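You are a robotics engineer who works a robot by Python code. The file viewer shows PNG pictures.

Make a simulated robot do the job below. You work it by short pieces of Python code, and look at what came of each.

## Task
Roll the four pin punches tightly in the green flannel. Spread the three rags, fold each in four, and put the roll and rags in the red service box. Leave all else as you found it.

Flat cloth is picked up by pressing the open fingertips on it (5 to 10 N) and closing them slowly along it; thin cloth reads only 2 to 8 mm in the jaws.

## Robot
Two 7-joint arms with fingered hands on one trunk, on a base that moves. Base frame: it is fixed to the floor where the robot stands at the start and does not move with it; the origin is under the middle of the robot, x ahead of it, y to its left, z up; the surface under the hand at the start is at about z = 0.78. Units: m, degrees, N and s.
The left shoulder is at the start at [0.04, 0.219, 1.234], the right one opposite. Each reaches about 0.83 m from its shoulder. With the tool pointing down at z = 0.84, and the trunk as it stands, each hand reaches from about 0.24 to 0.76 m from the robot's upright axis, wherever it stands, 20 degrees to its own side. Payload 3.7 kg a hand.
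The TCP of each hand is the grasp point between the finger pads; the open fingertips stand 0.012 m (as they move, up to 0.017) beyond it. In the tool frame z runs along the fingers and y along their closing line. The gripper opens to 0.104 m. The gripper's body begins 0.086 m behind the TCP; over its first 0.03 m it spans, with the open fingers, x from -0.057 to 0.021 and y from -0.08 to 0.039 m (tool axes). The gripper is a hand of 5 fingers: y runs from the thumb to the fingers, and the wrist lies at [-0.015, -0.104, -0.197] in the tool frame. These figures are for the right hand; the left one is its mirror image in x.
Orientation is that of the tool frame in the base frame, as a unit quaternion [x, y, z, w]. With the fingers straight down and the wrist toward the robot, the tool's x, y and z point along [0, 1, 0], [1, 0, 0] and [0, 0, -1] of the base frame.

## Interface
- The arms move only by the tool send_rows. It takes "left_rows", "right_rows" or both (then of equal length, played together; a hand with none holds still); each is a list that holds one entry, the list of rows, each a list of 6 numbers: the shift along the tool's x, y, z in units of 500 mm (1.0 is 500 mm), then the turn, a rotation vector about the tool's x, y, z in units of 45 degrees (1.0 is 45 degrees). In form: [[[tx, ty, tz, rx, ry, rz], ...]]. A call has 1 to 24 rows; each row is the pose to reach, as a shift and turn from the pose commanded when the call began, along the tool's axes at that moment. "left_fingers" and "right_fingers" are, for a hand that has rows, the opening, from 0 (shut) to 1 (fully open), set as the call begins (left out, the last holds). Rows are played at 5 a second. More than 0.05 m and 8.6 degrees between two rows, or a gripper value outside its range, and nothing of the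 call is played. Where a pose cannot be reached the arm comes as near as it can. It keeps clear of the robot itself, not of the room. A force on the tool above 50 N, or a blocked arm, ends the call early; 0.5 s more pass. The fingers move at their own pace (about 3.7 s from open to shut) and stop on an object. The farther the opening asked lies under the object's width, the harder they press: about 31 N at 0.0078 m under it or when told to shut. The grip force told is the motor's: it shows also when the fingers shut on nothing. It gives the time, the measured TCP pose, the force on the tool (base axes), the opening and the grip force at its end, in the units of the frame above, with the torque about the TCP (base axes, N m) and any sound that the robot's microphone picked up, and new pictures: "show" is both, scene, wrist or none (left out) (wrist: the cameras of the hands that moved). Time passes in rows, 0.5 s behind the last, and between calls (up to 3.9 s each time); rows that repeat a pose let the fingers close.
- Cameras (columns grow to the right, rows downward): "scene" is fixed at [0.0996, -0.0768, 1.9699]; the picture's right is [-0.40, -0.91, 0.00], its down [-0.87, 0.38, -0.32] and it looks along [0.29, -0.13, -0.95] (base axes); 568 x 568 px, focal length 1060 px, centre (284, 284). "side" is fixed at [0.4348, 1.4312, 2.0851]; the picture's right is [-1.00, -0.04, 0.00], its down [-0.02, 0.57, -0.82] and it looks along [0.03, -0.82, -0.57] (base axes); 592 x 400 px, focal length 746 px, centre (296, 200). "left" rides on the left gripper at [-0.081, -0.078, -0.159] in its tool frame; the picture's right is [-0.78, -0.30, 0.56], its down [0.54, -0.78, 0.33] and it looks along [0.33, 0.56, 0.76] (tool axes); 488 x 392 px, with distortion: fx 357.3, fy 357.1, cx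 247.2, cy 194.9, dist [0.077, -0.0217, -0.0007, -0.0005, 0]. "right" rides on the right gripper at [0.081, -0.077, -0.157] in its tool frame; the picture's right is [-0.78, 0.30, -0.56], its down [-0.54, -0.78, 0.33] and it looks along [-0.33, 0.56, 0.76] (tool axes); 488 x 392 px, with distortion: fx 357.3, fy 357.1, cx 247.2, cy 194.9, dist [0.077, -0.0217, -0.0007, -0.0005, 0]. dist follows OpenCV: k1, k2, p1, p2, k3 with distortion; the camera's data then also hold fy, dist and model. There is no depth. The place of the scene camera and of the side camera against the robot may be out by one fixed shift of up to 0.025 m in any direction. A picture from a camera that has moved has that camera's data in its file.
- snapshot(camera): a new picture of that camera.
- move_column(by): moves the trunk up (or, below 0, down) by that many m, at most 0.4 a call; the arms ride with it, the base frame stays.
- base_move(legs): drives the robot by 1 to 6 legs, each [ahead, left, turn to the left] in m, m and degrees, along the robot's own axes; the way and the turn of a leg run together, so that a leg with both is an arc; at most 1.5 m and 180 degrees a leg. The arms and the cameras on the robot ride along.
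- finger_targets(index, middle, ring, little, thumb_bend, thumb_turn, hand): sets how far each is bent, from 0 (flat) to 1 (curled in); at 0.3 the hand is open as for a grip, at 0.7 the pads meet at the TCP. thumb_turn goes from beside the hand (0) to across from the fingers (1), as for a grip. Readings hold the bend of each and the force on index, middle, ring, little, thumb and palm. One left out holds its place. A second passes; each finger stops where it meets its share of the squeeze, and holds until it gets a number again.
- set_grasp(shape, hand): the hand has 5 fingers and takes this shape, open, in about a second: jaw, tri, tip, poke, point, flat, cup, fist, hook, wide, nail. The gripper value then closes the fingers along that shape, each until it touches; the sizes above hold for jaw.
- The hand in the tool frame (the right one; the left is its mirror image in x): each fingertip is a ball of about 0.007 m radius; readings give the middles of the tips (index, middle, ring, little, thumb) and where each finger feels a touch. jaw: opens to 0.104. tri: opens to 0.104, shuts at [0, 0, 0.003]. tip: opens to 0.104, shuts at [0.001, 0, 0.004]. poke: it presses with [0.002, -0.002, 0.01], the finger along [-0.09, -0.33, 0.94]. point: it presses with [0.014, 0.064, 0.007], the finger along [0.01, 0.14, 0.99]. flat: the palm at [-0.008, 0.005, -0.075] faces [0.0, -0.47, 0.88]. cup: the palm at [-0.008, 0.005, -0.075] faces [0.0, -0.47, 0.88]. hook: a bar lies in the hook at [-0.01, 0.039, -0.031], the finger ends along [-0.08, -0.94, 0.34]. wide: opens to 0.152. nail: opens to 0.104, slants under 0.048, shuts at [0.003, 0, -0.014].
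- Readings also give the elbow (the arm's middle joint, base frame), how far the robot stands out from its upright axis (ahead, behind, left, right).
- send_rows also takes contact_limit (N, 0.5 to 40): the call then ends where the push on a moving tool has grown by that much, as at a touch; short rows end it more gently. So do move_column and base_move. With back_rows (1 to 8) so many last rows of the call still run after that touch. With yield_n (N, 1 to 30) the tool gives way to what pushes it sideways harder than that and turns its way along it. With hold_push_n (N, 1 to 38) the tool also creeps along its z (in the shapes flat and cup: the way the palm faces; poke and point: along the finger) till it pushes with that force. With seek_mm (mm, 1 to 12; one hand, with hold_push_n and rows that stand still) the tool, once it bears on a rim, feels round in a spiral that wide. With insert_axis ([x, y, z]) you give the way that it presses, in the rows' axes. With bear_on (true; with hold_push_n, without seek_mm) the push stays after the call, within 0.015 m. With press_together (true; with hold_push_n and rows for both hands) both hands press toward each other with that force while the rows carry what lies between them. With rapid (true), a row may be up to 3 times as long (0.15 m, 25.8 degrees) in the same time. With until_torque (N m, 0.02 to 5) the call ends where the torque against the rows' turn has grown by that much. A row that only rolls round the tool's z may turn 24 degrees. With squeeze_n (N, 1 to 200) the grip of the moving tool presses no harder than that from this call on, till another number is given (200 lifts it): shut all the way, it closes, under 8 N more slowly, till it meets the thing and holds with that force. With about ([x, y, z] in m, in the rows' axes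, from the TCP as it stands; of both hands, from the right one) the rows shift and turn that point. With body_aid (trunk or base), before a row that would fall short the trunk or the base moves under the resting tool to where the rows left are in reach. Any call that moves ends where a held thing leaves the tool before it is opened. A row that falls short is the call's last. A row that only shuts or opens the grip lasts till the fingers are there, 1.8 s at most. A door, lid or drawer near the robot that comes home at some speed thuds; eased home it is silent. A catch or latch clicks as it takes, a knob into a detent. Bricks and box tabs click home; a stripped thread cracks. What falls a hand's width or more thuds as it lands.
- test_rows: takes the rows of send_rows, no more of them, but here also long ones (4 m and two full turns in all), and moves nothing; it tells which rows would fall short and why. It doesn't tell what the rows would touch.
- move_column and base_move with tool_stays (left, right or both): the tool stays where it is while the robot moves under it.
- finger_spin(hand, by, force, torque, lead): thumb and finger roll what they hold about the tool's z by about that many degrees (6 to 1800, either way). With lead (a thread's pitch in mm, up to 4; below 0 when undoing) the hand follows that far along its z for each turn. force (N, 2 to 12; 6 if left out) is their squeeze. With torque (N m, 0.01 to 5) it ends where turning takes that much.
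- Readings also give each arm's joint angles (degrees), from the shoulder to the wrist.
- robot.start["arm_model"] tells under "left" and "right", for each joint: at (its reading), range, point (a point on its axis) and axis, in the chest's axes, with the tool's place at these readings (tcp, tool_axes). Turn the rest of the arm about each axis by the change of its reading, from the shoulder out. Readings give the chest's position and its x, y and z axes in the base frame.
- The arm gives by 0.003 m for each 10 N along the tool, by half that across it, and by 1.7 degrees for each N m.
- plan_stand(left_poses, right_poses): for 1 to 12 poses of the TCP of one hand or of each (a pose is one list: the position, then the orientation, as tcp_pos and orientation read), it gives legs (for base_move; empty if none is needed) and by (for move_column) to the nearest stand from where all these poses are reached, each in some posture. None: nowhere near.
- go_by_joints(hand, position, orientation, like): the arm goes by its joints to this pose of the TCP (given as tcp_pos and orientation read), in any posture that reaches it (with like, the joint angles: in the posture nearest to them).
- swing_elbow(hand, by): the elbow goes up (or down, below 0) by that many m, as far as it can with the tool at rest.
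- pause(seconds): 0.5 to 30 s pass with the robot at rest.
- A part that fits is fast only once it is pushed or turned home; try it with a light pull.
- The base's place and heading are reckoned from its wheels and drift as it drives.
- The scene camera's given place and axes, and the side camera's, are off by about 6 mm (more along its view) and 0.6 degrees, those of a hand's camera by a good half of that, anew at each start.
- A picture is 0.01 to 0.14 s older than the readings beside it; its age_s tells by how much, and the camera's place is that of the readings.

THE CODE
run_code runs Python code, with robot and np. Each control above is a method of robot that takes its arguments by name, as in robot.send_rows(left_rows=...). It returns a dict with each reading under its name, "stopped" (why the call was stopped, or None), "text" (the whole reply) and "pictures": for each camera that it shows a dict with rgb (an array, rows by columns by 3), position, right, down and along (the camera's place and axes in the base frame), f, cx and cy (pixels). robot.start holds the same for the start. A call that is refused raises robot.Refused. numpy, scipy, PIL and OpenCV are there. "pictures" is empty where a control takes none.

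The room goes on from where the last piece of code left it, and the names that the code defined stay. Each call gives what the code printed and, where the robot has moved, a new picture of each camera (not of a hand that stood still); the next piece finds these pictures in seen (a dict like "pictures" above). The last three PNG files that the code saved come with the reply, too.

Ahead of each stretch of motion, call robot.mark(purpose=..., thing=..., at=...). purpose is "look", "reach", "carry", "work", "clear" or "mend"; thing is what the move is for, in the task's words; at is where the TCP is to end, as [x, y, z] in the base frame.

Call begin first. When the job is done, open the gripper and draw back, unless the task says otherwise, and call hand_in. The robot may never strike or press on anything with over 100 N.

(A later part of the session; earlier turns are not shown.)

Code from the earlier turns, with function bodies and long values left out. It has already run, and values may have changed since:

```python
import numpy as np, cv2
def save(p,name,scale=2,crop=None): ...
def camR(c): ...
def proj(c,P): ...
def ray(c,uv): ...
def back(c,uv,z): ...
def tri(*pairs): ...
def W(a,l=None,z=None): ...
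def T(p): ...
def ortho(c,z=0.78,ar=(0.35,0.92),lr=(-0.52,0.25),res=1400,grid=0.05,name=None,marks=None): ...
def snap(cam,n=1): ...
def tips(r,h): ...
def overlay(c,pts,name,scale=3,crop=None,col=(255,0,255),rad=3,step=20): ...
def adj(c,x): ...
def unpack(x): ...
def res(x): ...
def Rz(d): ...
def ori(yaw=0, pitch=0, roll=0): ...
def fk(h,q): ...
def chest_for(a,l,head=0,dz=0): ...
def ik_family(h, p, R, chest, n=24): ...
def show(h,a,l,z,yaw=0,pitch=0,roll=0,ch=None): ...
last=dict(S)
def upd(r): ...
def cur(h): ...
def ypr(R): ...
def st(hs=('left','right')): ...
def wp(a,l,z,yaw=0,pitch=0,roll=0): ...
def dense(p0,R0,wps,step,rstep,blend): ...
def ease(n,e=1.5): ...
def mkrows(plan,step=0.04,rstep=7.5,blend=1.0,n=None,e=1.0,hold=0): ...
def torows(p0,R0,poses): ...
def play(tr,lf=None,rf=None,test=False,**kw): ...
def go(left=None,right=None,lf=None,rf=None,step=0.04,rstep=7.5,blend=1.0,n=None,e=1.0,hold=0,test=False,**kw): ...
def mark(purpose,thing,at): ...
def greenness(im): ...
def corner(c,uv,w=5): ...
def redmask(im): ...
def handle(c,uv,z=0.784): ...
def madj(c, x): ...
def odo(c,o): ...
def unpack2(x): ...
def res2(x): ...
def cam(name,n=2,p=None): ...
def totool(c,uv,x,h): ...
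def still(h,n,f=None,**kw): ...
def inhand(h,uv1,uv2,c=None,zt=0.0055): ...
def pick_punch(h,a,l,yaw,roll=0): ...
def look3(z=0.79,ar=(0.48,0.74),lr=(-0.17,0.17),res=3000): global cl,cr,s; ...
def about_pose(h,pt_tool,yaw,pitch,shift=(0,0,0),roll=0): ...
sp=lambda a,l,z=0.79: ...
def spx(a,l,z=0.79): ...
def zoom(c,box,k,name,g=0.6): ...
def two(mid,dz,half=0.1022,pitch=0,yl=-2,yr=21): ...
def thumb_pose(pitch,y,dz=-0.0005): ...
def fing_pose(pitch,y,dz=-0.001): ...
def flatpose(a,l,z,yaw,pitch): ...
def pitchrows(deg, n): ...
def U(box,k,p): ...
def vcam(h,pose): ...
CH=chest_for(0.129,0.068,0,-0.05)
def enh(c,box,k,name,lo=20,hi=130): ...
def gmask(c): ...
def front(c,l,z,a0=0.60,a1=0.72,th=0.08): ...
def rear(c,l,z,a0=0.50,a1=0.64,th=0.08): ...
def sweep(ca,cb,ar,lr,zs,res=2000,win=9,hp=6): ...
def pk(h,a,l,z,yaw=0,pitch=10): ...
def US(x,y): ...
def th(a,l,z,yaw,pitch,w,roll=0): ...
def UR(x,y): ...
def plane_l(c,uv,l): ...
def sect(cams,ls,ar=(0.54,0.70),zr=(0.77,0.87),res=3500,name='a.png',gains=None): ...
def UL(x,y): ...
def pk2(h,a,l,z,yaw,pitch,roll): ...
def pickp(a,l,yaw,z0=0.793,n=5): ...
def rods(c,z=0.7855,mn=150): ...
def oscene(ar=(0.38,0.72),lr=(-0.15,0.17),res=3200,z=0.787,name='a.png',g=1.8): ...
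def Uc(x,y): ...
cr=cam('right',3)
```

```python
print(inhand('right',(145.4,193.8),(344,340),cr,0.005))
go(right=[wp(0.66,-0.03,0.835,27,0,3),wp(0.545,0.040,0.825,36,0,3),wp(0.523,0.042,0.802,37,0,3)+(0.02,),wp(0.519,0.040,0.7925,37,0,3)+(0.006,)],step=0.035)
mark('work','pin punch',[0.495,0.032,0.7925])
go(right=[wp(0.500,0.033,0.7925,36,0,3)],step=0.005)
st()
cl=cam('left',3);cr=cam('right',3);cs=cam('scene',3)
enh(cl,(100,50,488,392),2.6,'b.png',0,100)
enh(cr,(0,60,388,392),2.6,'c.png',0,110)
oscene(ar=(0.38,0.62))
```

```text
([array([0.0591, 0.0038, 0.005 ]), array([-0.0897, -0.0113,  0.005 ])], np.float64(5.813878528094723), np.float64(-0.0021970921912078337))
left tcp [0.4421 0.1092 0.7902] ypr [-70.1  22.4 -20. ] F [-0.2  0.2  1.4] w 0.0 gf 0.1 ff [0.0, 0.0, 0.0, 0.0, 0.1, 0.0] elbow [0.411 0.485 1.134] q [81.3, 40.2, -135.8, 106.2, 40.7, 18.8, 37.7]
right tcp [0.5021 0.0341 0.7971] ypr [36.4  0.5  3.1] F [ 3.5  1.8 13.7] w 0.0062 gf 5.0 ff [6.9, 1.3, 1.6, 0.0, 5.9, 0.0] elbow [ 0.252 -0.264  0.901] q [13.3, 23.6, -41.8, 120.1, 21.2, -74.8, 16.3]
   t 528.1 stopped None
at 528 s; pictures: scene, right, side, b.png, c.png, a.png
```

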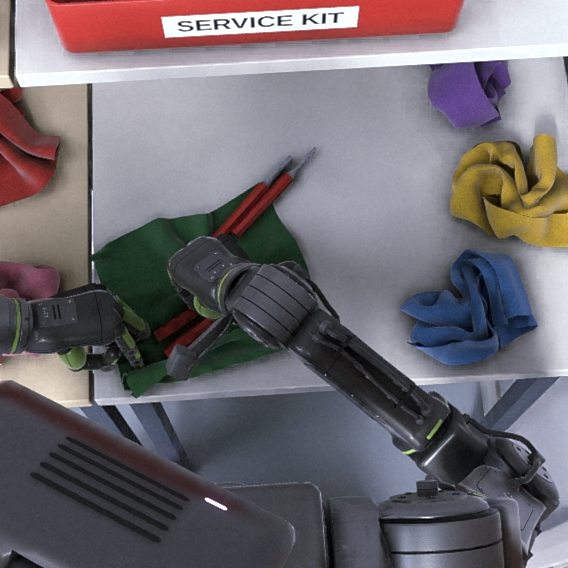

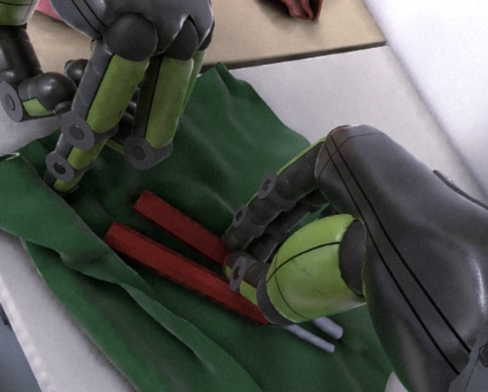

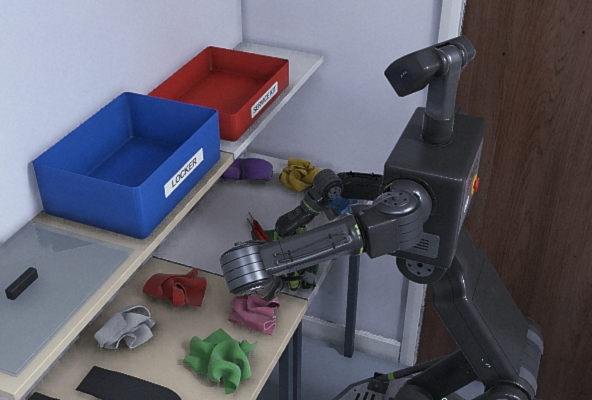

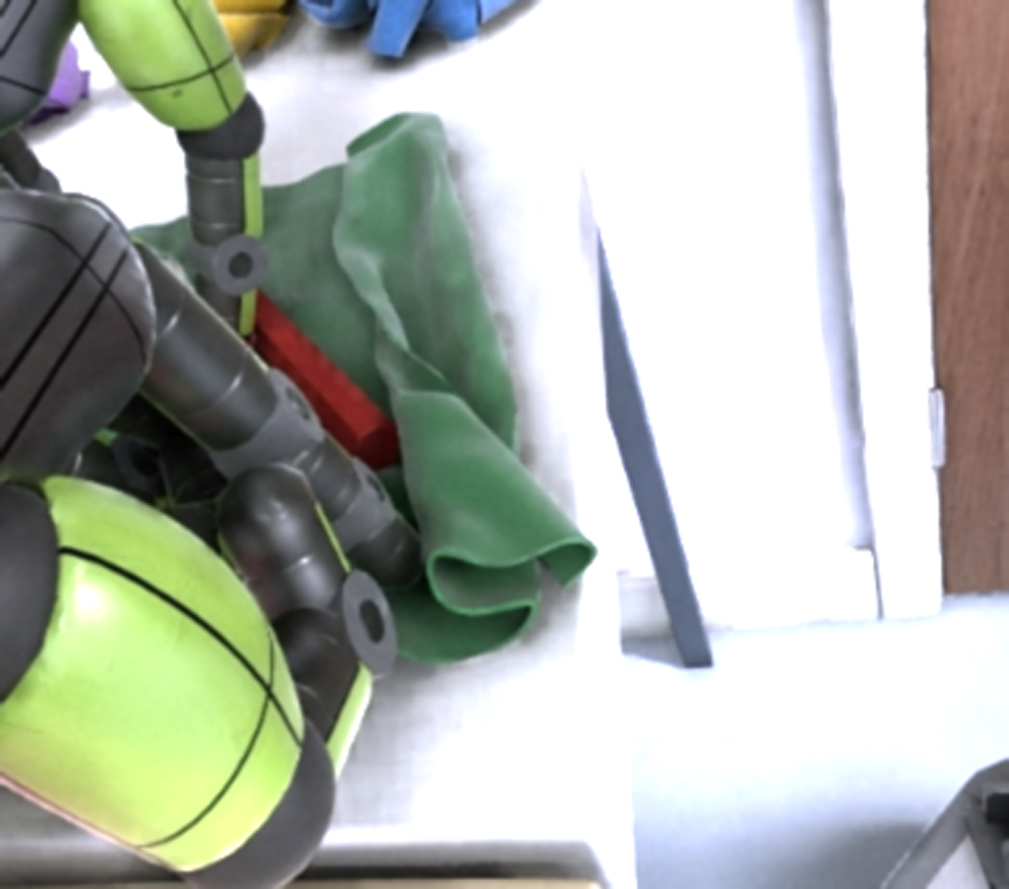

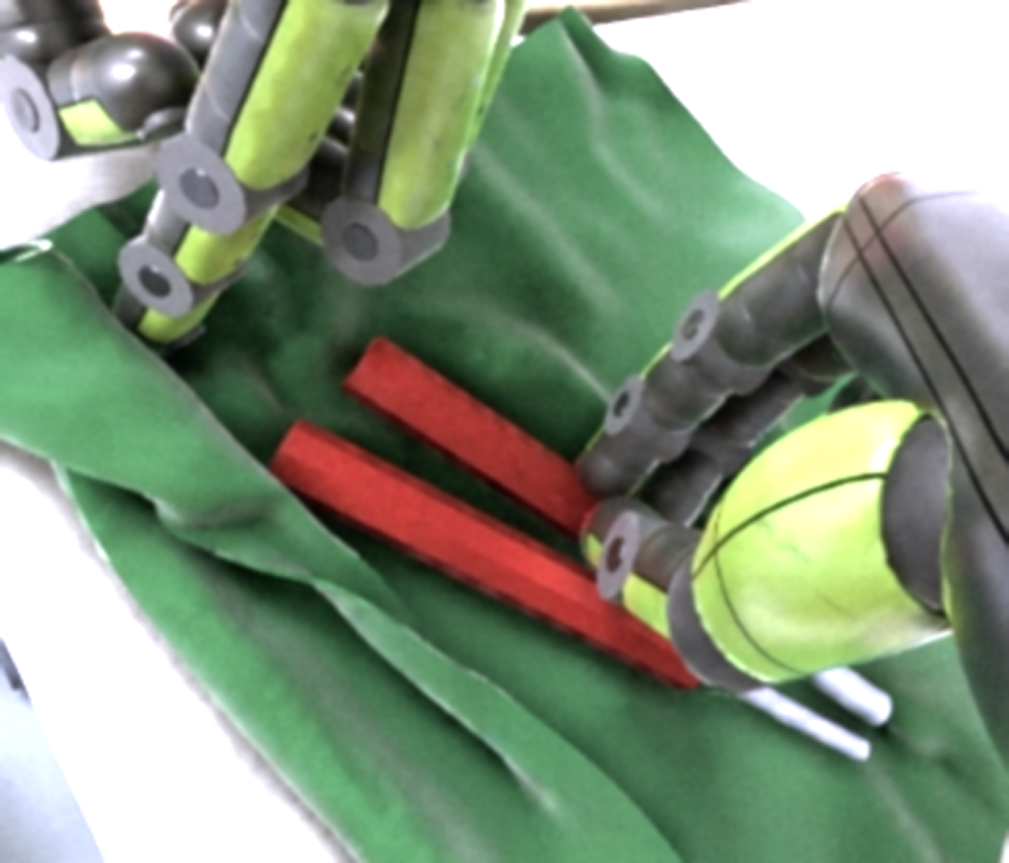

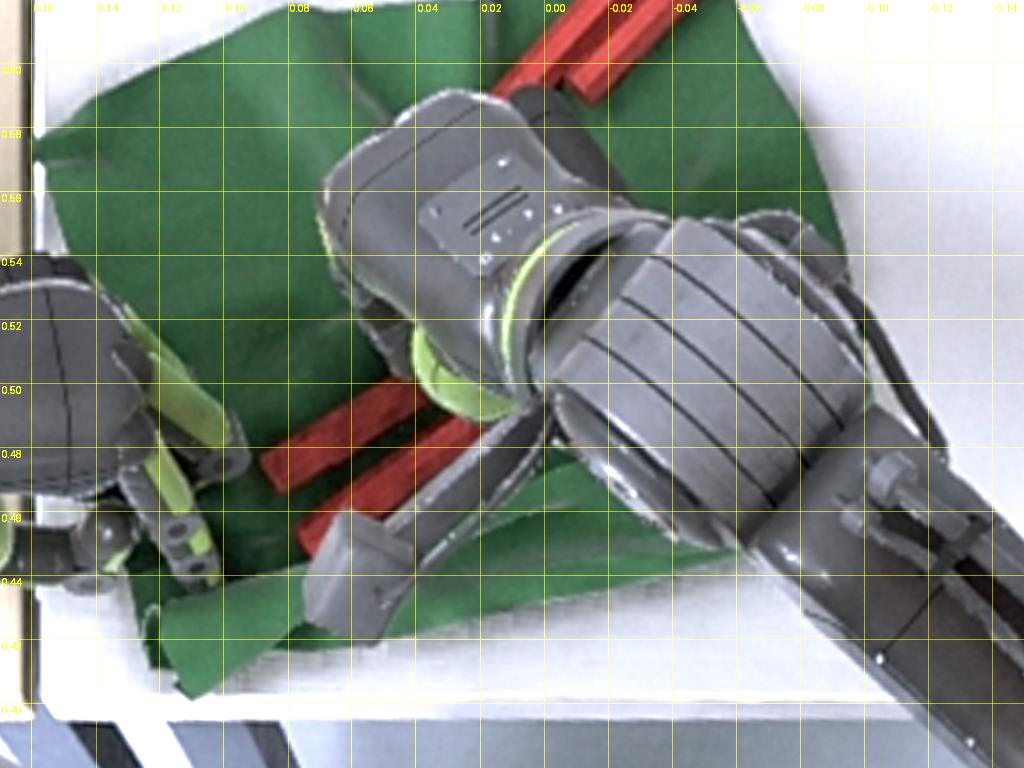

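```python
print(st('left')); print(st('right'))
```

```text
left tcp [0.4421 0.1092 0.7902] ypr [-70.1  22.4 -20. ] F [-0.2  0.2  1.4] w 0.0 gf 0.1 ff [0.0, 0.0, 0.0, 0.0, 0.1, 0.0] elbow [0.411 0.485 1.134] q [81.3, 40.2, -135.8, 106.2, 40.7, 18.8, 37.7]
   t 528.1 stopped None
None
right tcp [0.5021 0.0341 0.7971] ypr [36.4  0.5  3.1] F [ 3.5  1.8 13.7] w 0.0062 gf 5.0 ff [6.9, 1.3, 1.6, 0.0, 5.9, 0.0] elbow [ 0.252 -0.264  0.901] q [13.3, 23.6, -41.8, 120.1, 21.2, -74.8, 16.3]
   t 528.1 stopped None
None
at 528 s; pictures: none, as the robot has not moved
```

```python
mark('clear','pin punch',[0.50,0.03,0.86])
r=go(right=[wp(0.502,0.034,0.802,36,0,3)+(0.003,)],rf=0.16,hold=2)
st('right')
r=go(right=[wp(0.502,0.034,0.83,36,0,3)+(0.012,), wp(0.50,-0.06,0.90,30,0,0)])
st('right')
cs=cam('scene',3); cr=cam('right',2); cl=cam('left',2)
oscene((0.38,0.72),(-0.15,0.19),3000,0.787,'a.png')
from PIL import Image
Image.fromarray(cr['rgb']).resize((976,784)).save('b.png')
Image.fromarray(cl['rgb']).resize((976,784)).save('c.png')
```

```text
right tcp [0.4994 0.0325 0.7941] ypr [35.9 -0.7  3. ] F [1.4 0.9 2.6] w 0.0161 gf 0.1 ff [1.7, 0.0, 0.1, 0.1, 0.6, 0.0] elbow [ 0.252 -0.263  0.9  ] q [13.2, 23.3, -42.0, 120.0, 20.7, -76.0, 16.8]
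   t 529.6 stopped None
right tcp [ 0.4991 -0.0604  0.8995] ypr [30.1 -0.1 -0.1] F [-0.1  0.3  0.4] w 0.0174 gf 0.1 ff [0.1, 0.1, 0.0, 0.1, 0.0, 0.0] elbow [ 0.266 -0.32   0.936] q [17.3, 34.2, -27.2, 136.9, 33.9, -92.1, 20.8]
   t 531.5 stopped None
at 532 s; pictures: scene, right, side, a.png, b.png, c.png
```

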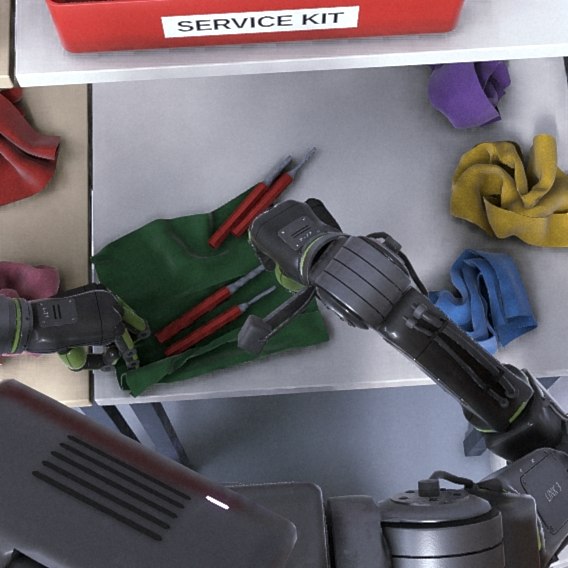

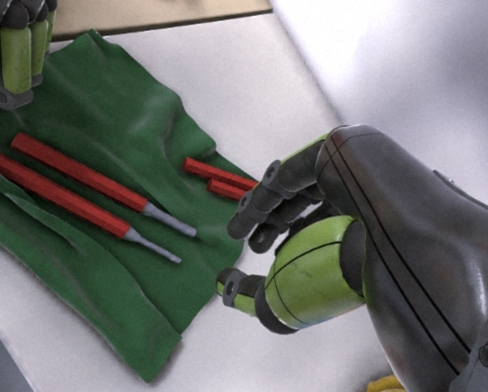

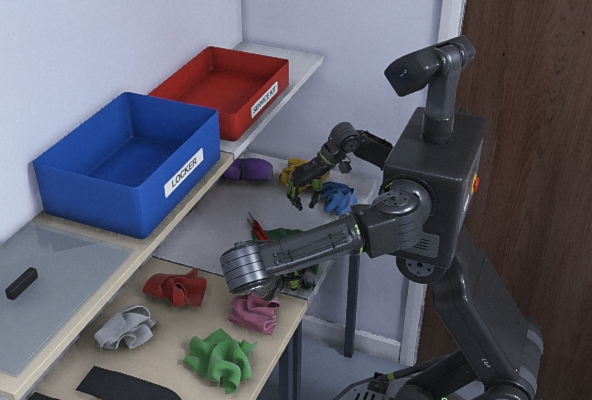

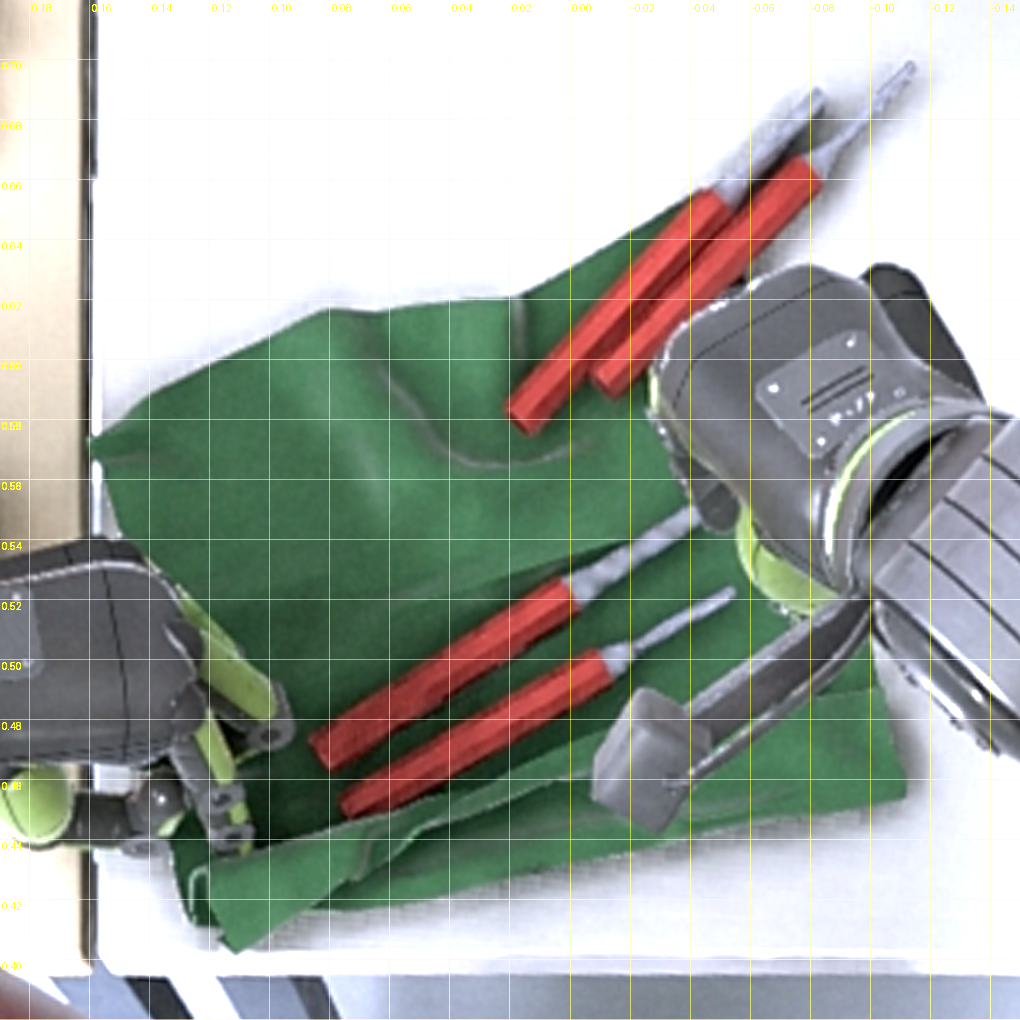

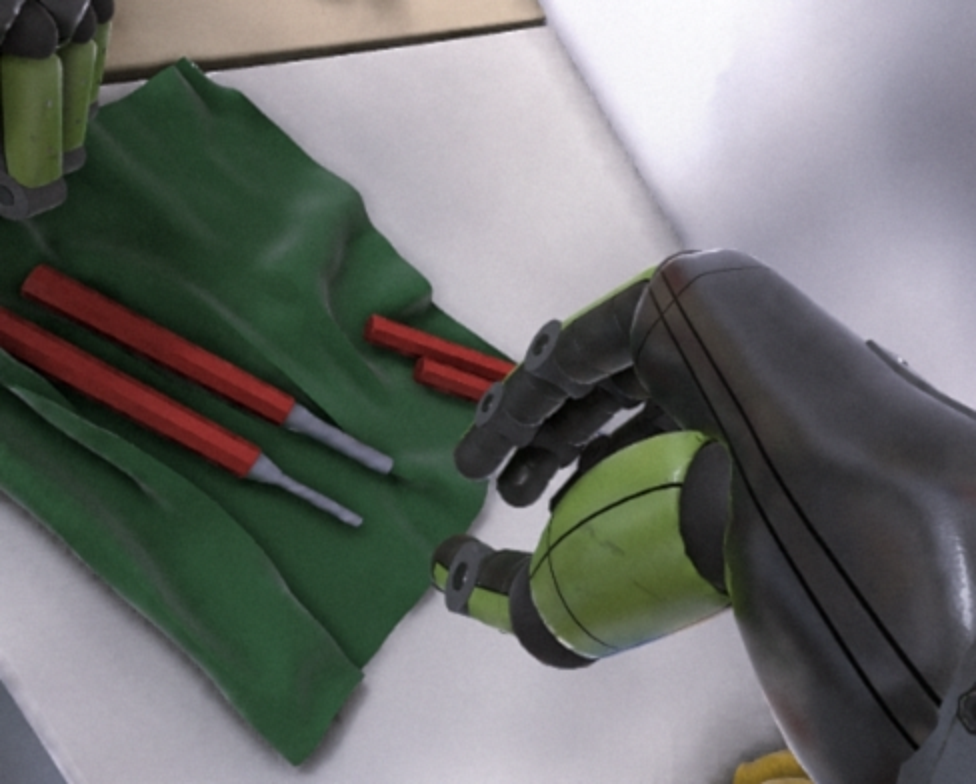

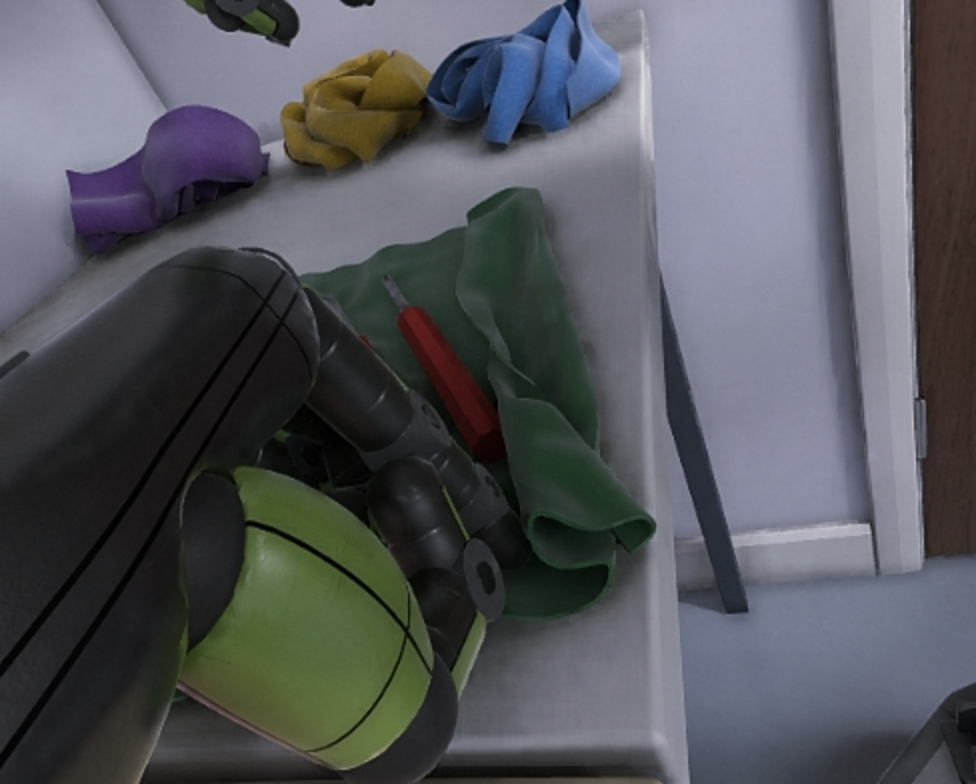

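```python
print(tips(last,'left'))
enh(cl,(200,80,360,330),5,'a.png',20,140)
enh(cr,(0,100,220,392),4,'b.png',20,140)
```

```text
[[ 0.4498 -0.0462  0.7887]
 [ 0.476  -0.0329  0.8276]
 [ 0.4951 -0.0293  0.8279]
 [ 0.507  -0.0263  0.8275]
 [ 0.461  -0.0335  0.8261]]
at 532 s; pictures: a.png, b.png
```

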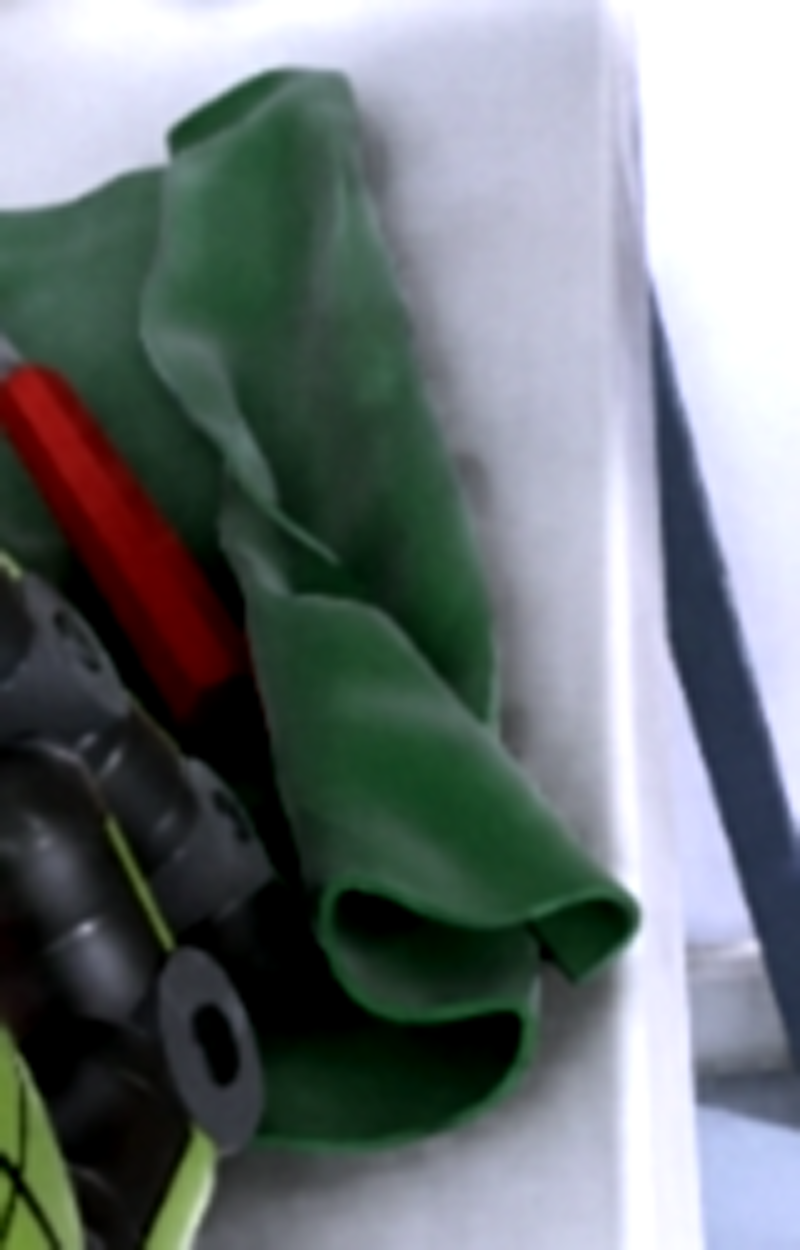

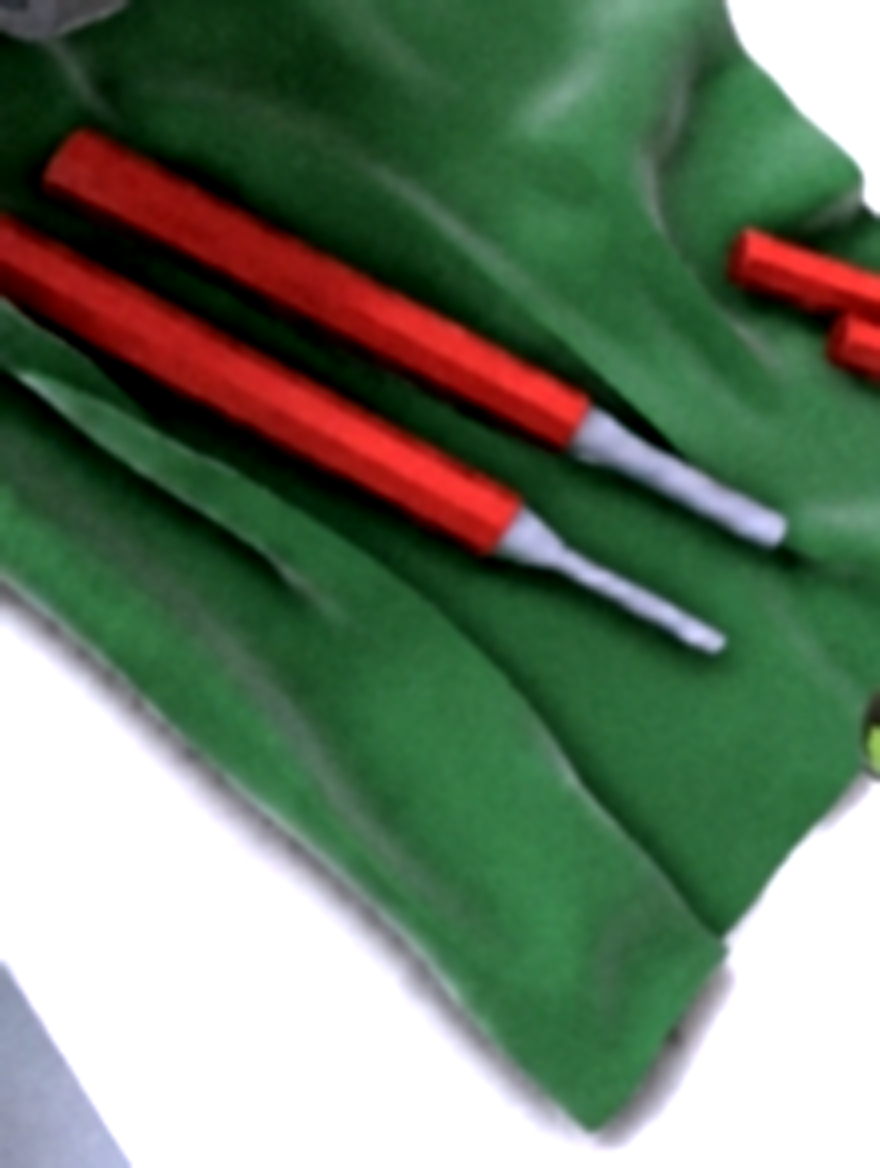

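```python
print(T(tips(last,'left').T).T.round(4))
for nm,uv in dict(base=(280,309),base2=(252,308),rear=(306,284),rear_low=(300,300),low=(284,284),front=(264,266),top=(270,257),c1=(327,262),c2=(316,276)).items():
    print(nm,[np.round(plane_l(cl,uv,l),4) for l in (0.12,0.13)])
# flap edge: intersect left-camera rays with the surface swept by scene-camera rays through the edge
edge_o=[(0.437,0.11),(0.446,0.07),(0.449,0.055),(0.458,0.035),(0.470,0.0),(0.478,-0.03),(0.484,-0.06),(0.49,-0.10)]
zoom(cs,(100,280,340,410),4,'a.png')
sect([cl,cr],[0.10,0.06,0.02,-0.02],ar=(0.39,0.51),zr=(0.77,0.83),res=4000,name='b.png')
```

```text
[[0.4379 0.1127 0.7887]
 [0.4579 0.1343 0.8276]
 [0.4745 0.1443 0.8279]
 [0.4846 0.1513 0.8275]
 [0.444  0.1285 0.8261]]
base [array([0.4304, 0.12  , 0.7645]), array([0.4249, 0.13  , 0.779 ])]
base2 [array([0.4451, 0.12  , 0.7673]), array([0.4382, 0.13  , 0.7816])]
rear [array([0.4116, 0.12  , 0.7826]), array([0.4079, 0.13  , 0.7955])]
rear_low [array([0.4179, 0.12  , 0.7706]), array([0.4136, 0.13  , 0.7846])]
low [array([0.422 , 0.12  , 0.7843]), array([0.4173, 0.13  , 0.797 ])]
front [array([0.4273, 0.12  , 0.7988]), array([0.4221, 0.13  , 0.8101])]
top [array([0.4224, 0.12  , 0.8043]), array([0.4177, 0.13  , 0.8151])]
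c1 [array([0.3984, 0.12  , 0.7964]), array([0.3959, 0.13  , 0.8079])]
c2 [array([0.4055, 0.12  , 0.7877]), array([0.4024, 0.13  , 0.8   ])]
at 532 s; pictures: a.png, b.png
```

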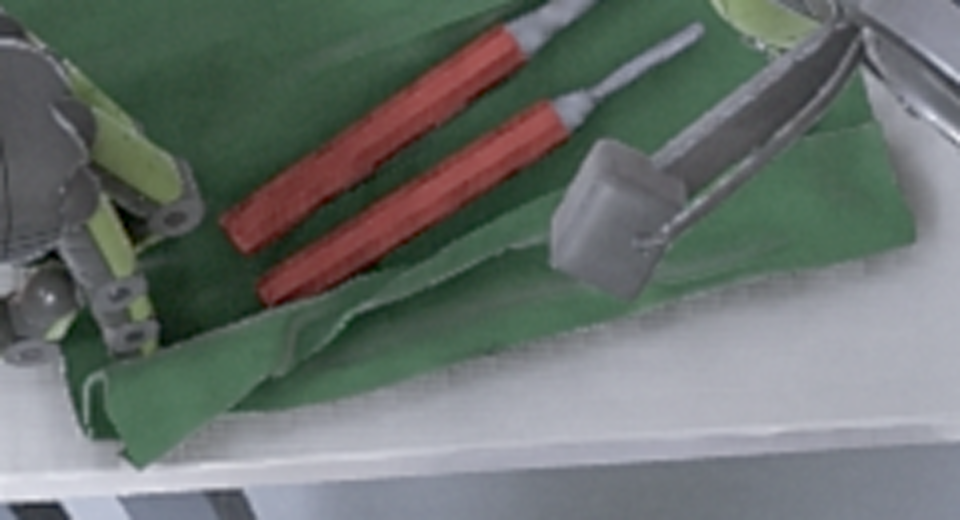

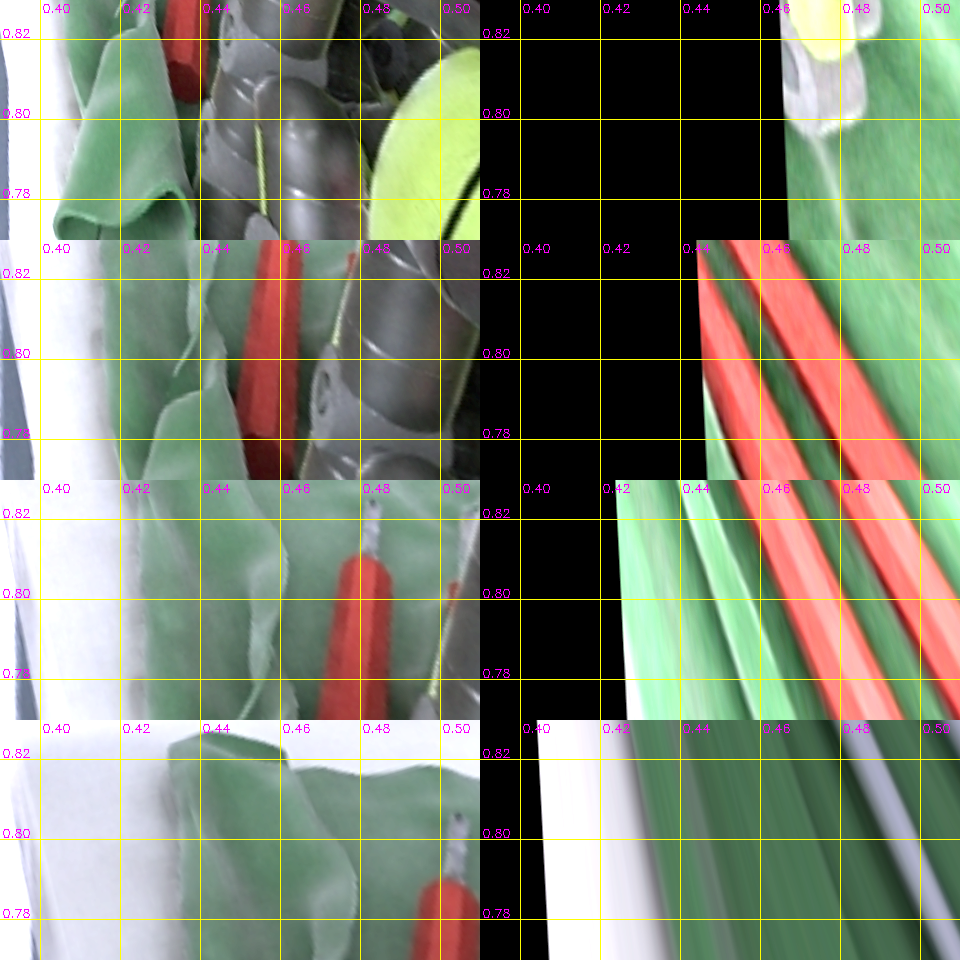

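```python
show('right',0.60,-0.15,0.92,15,0,0,CH)
path=[(0.438,0.113),(0.427,0.108),(0.429,0.08),(0.436,0.04),(0.446,0.0),(0.457,-0.05),(0.466,-0.10),(0.469,-0.12)]
L=[pk2('left',a,l,0.7912,-70,26,-15)+(0.012,) for a,l in path]
r=go(left=L,test=True)
print(r['text'] if isinstance(r,dict) else r)
p,R=L[-1][:2];print(T(p))
show('left',*T(p),-70,26,-15,CH)
```

```text
right (0.6, -0.15, 0.92, 15, 0, 0)
    0 [  22.    3.    7.  119.   14. -106.  -14.] [ 0.308 -0.167  0.9  ] [ 0.503 -0.192  1.117]
    15 [  22.   15.   -2.  119.   24. -102.   -1.] [ 0.301 -0.232  0.908] [ 0.503 -0.192  1.117]
    30 [ 23.  27. -11. 119.  32. -96.  11.] [ 0.299 -0.293  0.933] [ 0.503 -0.192  1.117]
    45 [ 27.  39. -21. 119.  40. -88.  22.] [ 0.3   -0.346  0.972] [ 0.503 -0.192  1.117]
    60 [ 36.  50. -36. 119.  45. -79.  32.] [ 0.305 -0.387  1.023] [ 0.503 -0.192  1.117]
    75 [ 51.  59. -57. 119.  49. -69.  41.] [ 0.314 -0.414  1.083] [ 0.503 -0.192  1.117]
    90 [ 76.  63. -87. 119.  52. -59.  51.] [ 0.326 -0.424  1.147] [ 0.503 -0.192  1.117]
['every row is in reach', 'left fingertips at the last pose, as now bent (base frame): [[0.398, -0.27, 0.79], [0.421, -0.252, 0.83], [0.44, -0.247, 0.832], [0.453, -0.245, 0.833], [0.406, -0.253, 0.828]]']
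None
[ 0.4714 -0.1176  0.7929]
left (np.float64(0.4714031691432734), np.float64(-0.11763009015909091), np.float64(0.7929402026935909), -70, 26, -15)
    0 [  9.  -7. -35.  90.  51. -59. -43.] [0.236 0.24  0.877] [0.473 0.07  0.915]
    15 [ 16.   1. -46.  90.  57. -50. -35.] [0.27  0.279 0.883] [0.473 0.07  0.915]
    30 [ 24.   7. -57.  90.  61. -41. -27.] [0.307 0.312 0.899] [0.473 0.07  0.915]
    45 [ 33.  12. -70.  90.  65. -31. -18.] [0.347 0.335 0.925] [0.473 0.07  0.915]
    60 [ 43.  14. -83.  90.  66. -21.  -8.] [0.385 0.346 0.959] [0.473 0.07  0.915]
    75 [ 54.  14. -97.  90.  58. -11.  11.] [0.419 0.346 0.998] [0.473 0.07  0.915]
    90 [  64.   12. -110.   90.   -4.   -5.   83.] [0.448 0.334 1.04 ] [0.473 0.07  0.915]
at 532 s; pictures: scene, side
```

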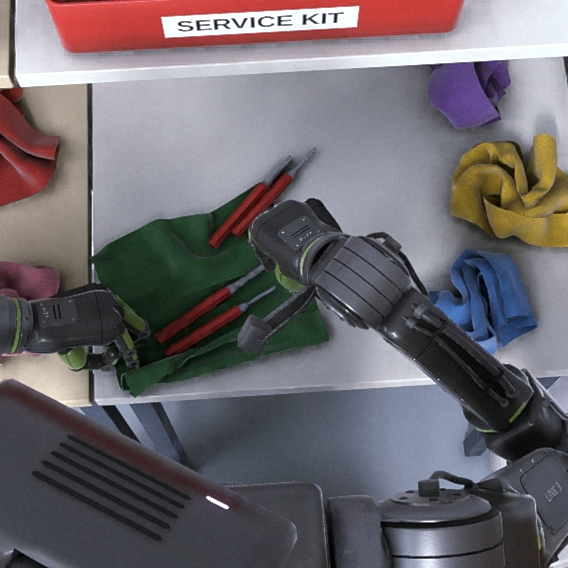

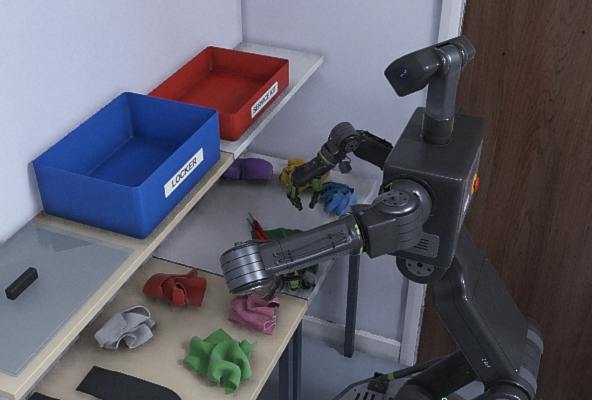

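```python
mark('work','green flannel',[0.438,0.04,0.793])
r=go(left=L[:4],right=[wp(0.58,-0.14,0.91,15,0,0)])
st('left');st('right')
cs=cam('scene',3); cr=cam('right',2); cl=cam('left',2)
oscene((0.38,0.62),(-0.15,0.19),3000,0.787,'a.png')
enh(cl,(100,40,420,392),3,'b.png',15,150)
enh(cr,(0,60,300,392),3,'c.png',15,150)
```

```text
left tcp [0.4385 0.0418 0.7925] ypr [-70.   26.1 -15.2] F [-0.2  0.3  0.4] w 0.0 gf 0.1 ff [0.1, 0.0, 0.0, 0.0, 0.0, 0.1] elbow [0.39  0.478 1.064] q [63.5, 39.6, -113.3, 108.7, 43.5, 3.0, 24.7]
   t 534.6 stopped None
right tcp [ 0.5797 -0.1401  0.9098] ypr [15.  -0.1  0.1] F [0.2 0.2 0.3] w 0.0174 gf 0.1 ff [0.0, 0.1, 0.0, 0.1, 0.1, 0.0] elbow [ 0.284 -0.335  0.955] q [22.1, 37.1, -18.5, 123.8, 36.0, -90.1, 21.8]
   t 534.6 stopped None
at 535 s; pictures: scene, right, left, side, a.png, b.png, c.png
```

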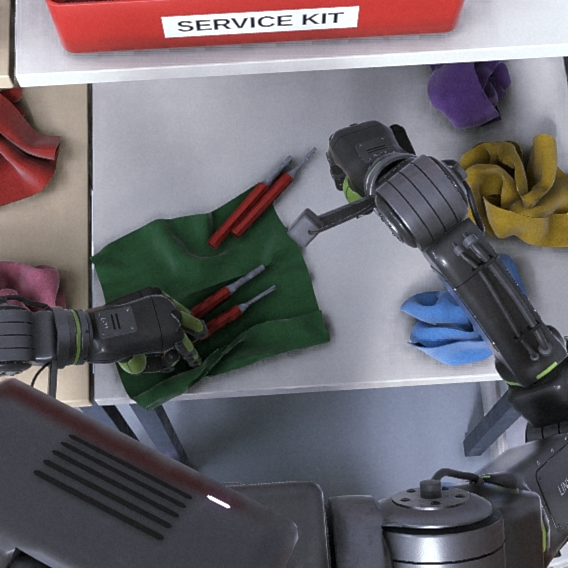

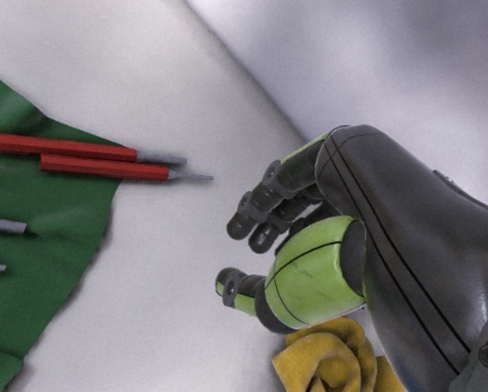

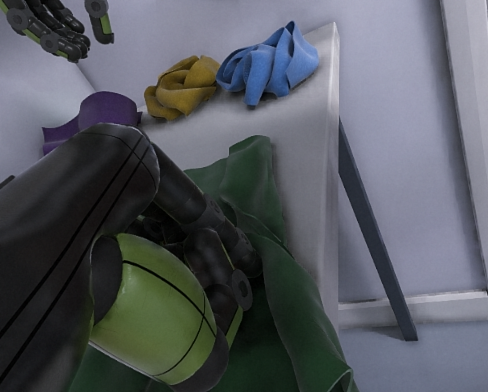

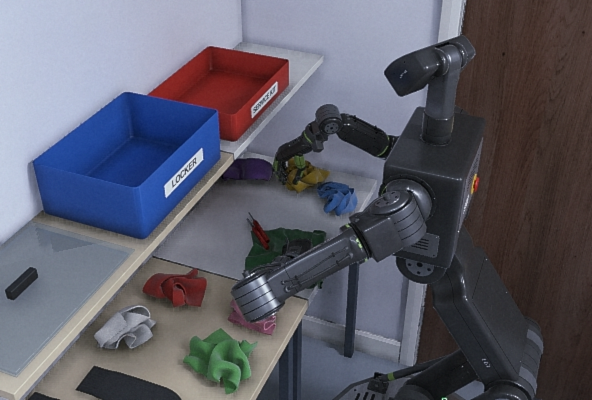

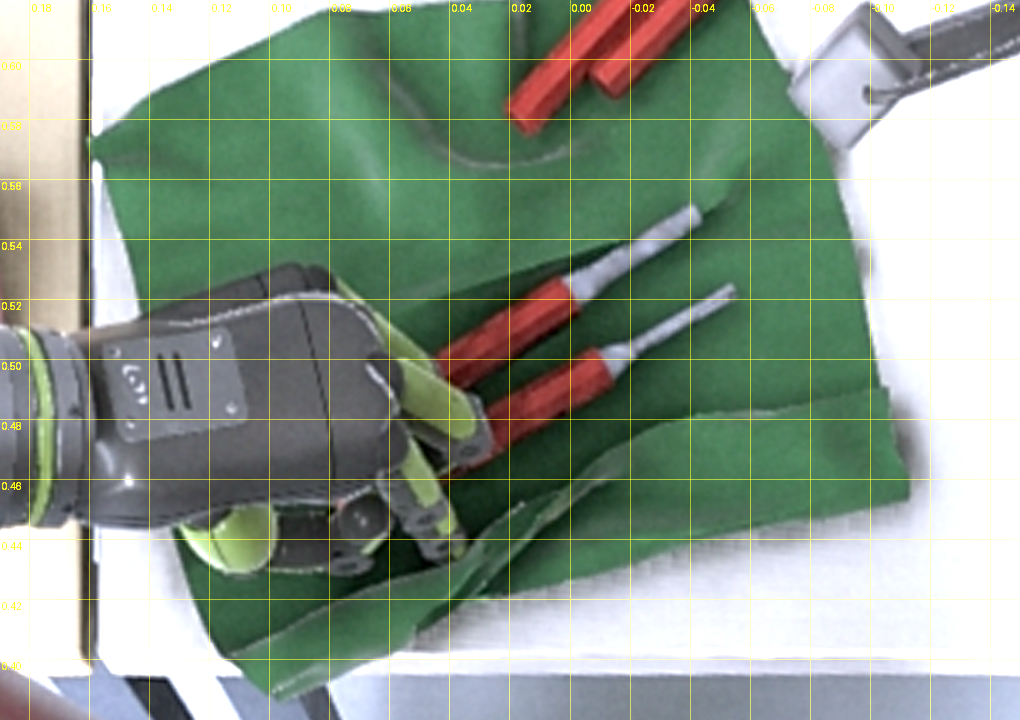

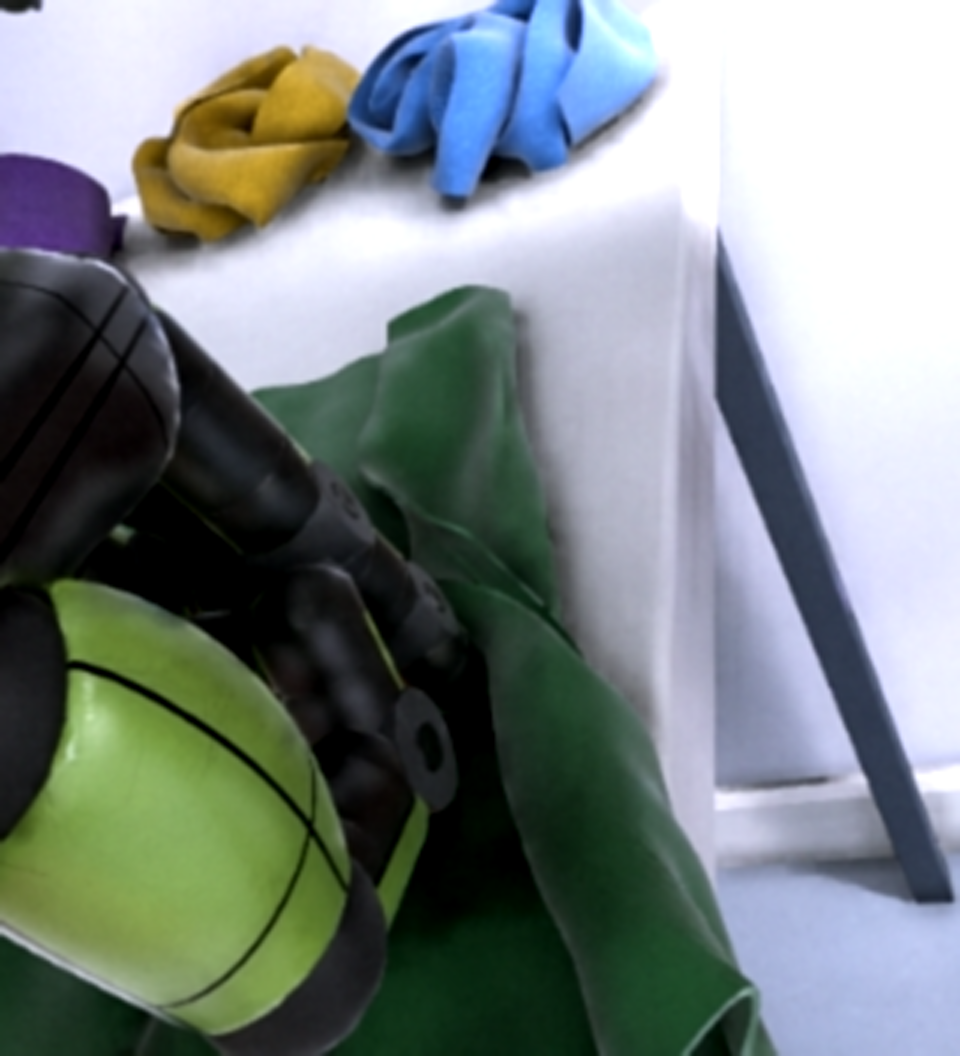

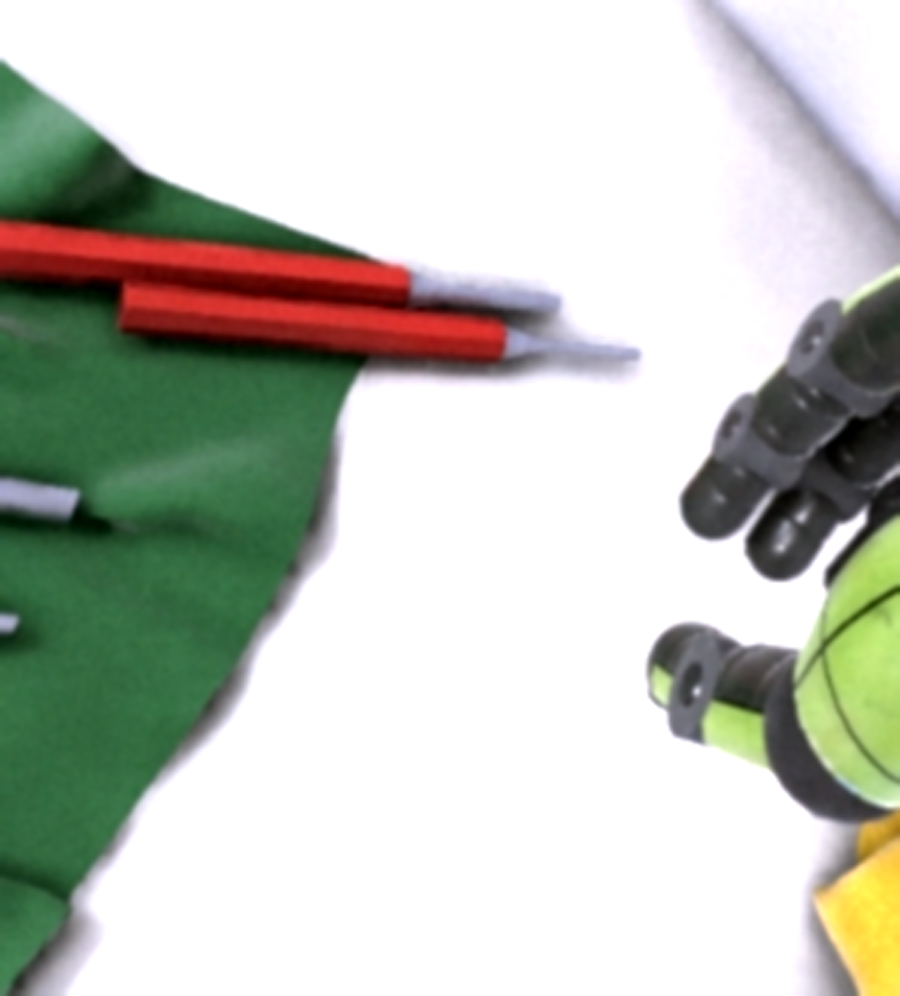

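```python
mark('work','green flannel',[0.469,-0.118,0.793])
path=[(0.445,0.0),(0.456,-0.05),(0.465,-0.10),(0.468,-0.125)]
L=[pk2('left',a,l,0.7905,-70,28,-18)+(0.012,) for a,l in path]
r=go(left=L[:2])
st('left')
cs=cam('scene',3); cl=cam('left',2)
oscene((0.38,0.62),(-0.15,0.19),3000,0.787,'a.png')
enh(cl,(100,40,420,392),3,'b.png',15,150)
```

```text
left tcp [ 0.4579 -0.0475  0.7917] ypr [-69.9  27.7 -17.8] F [-0.2  0.2  0.3] w 0.0 gf 0.0 ff [0.1, 0.0, 0.0, 0.1, 0.1, 0.0] elbow [0.426 0.403 1.042] q [62.4, 24.2, -110.3, 97.3, 46.3, 2.3, 28.5]
   t 537.4 stopped None
at 537 s; pictures: scene, left, side, a.png, b.png
```

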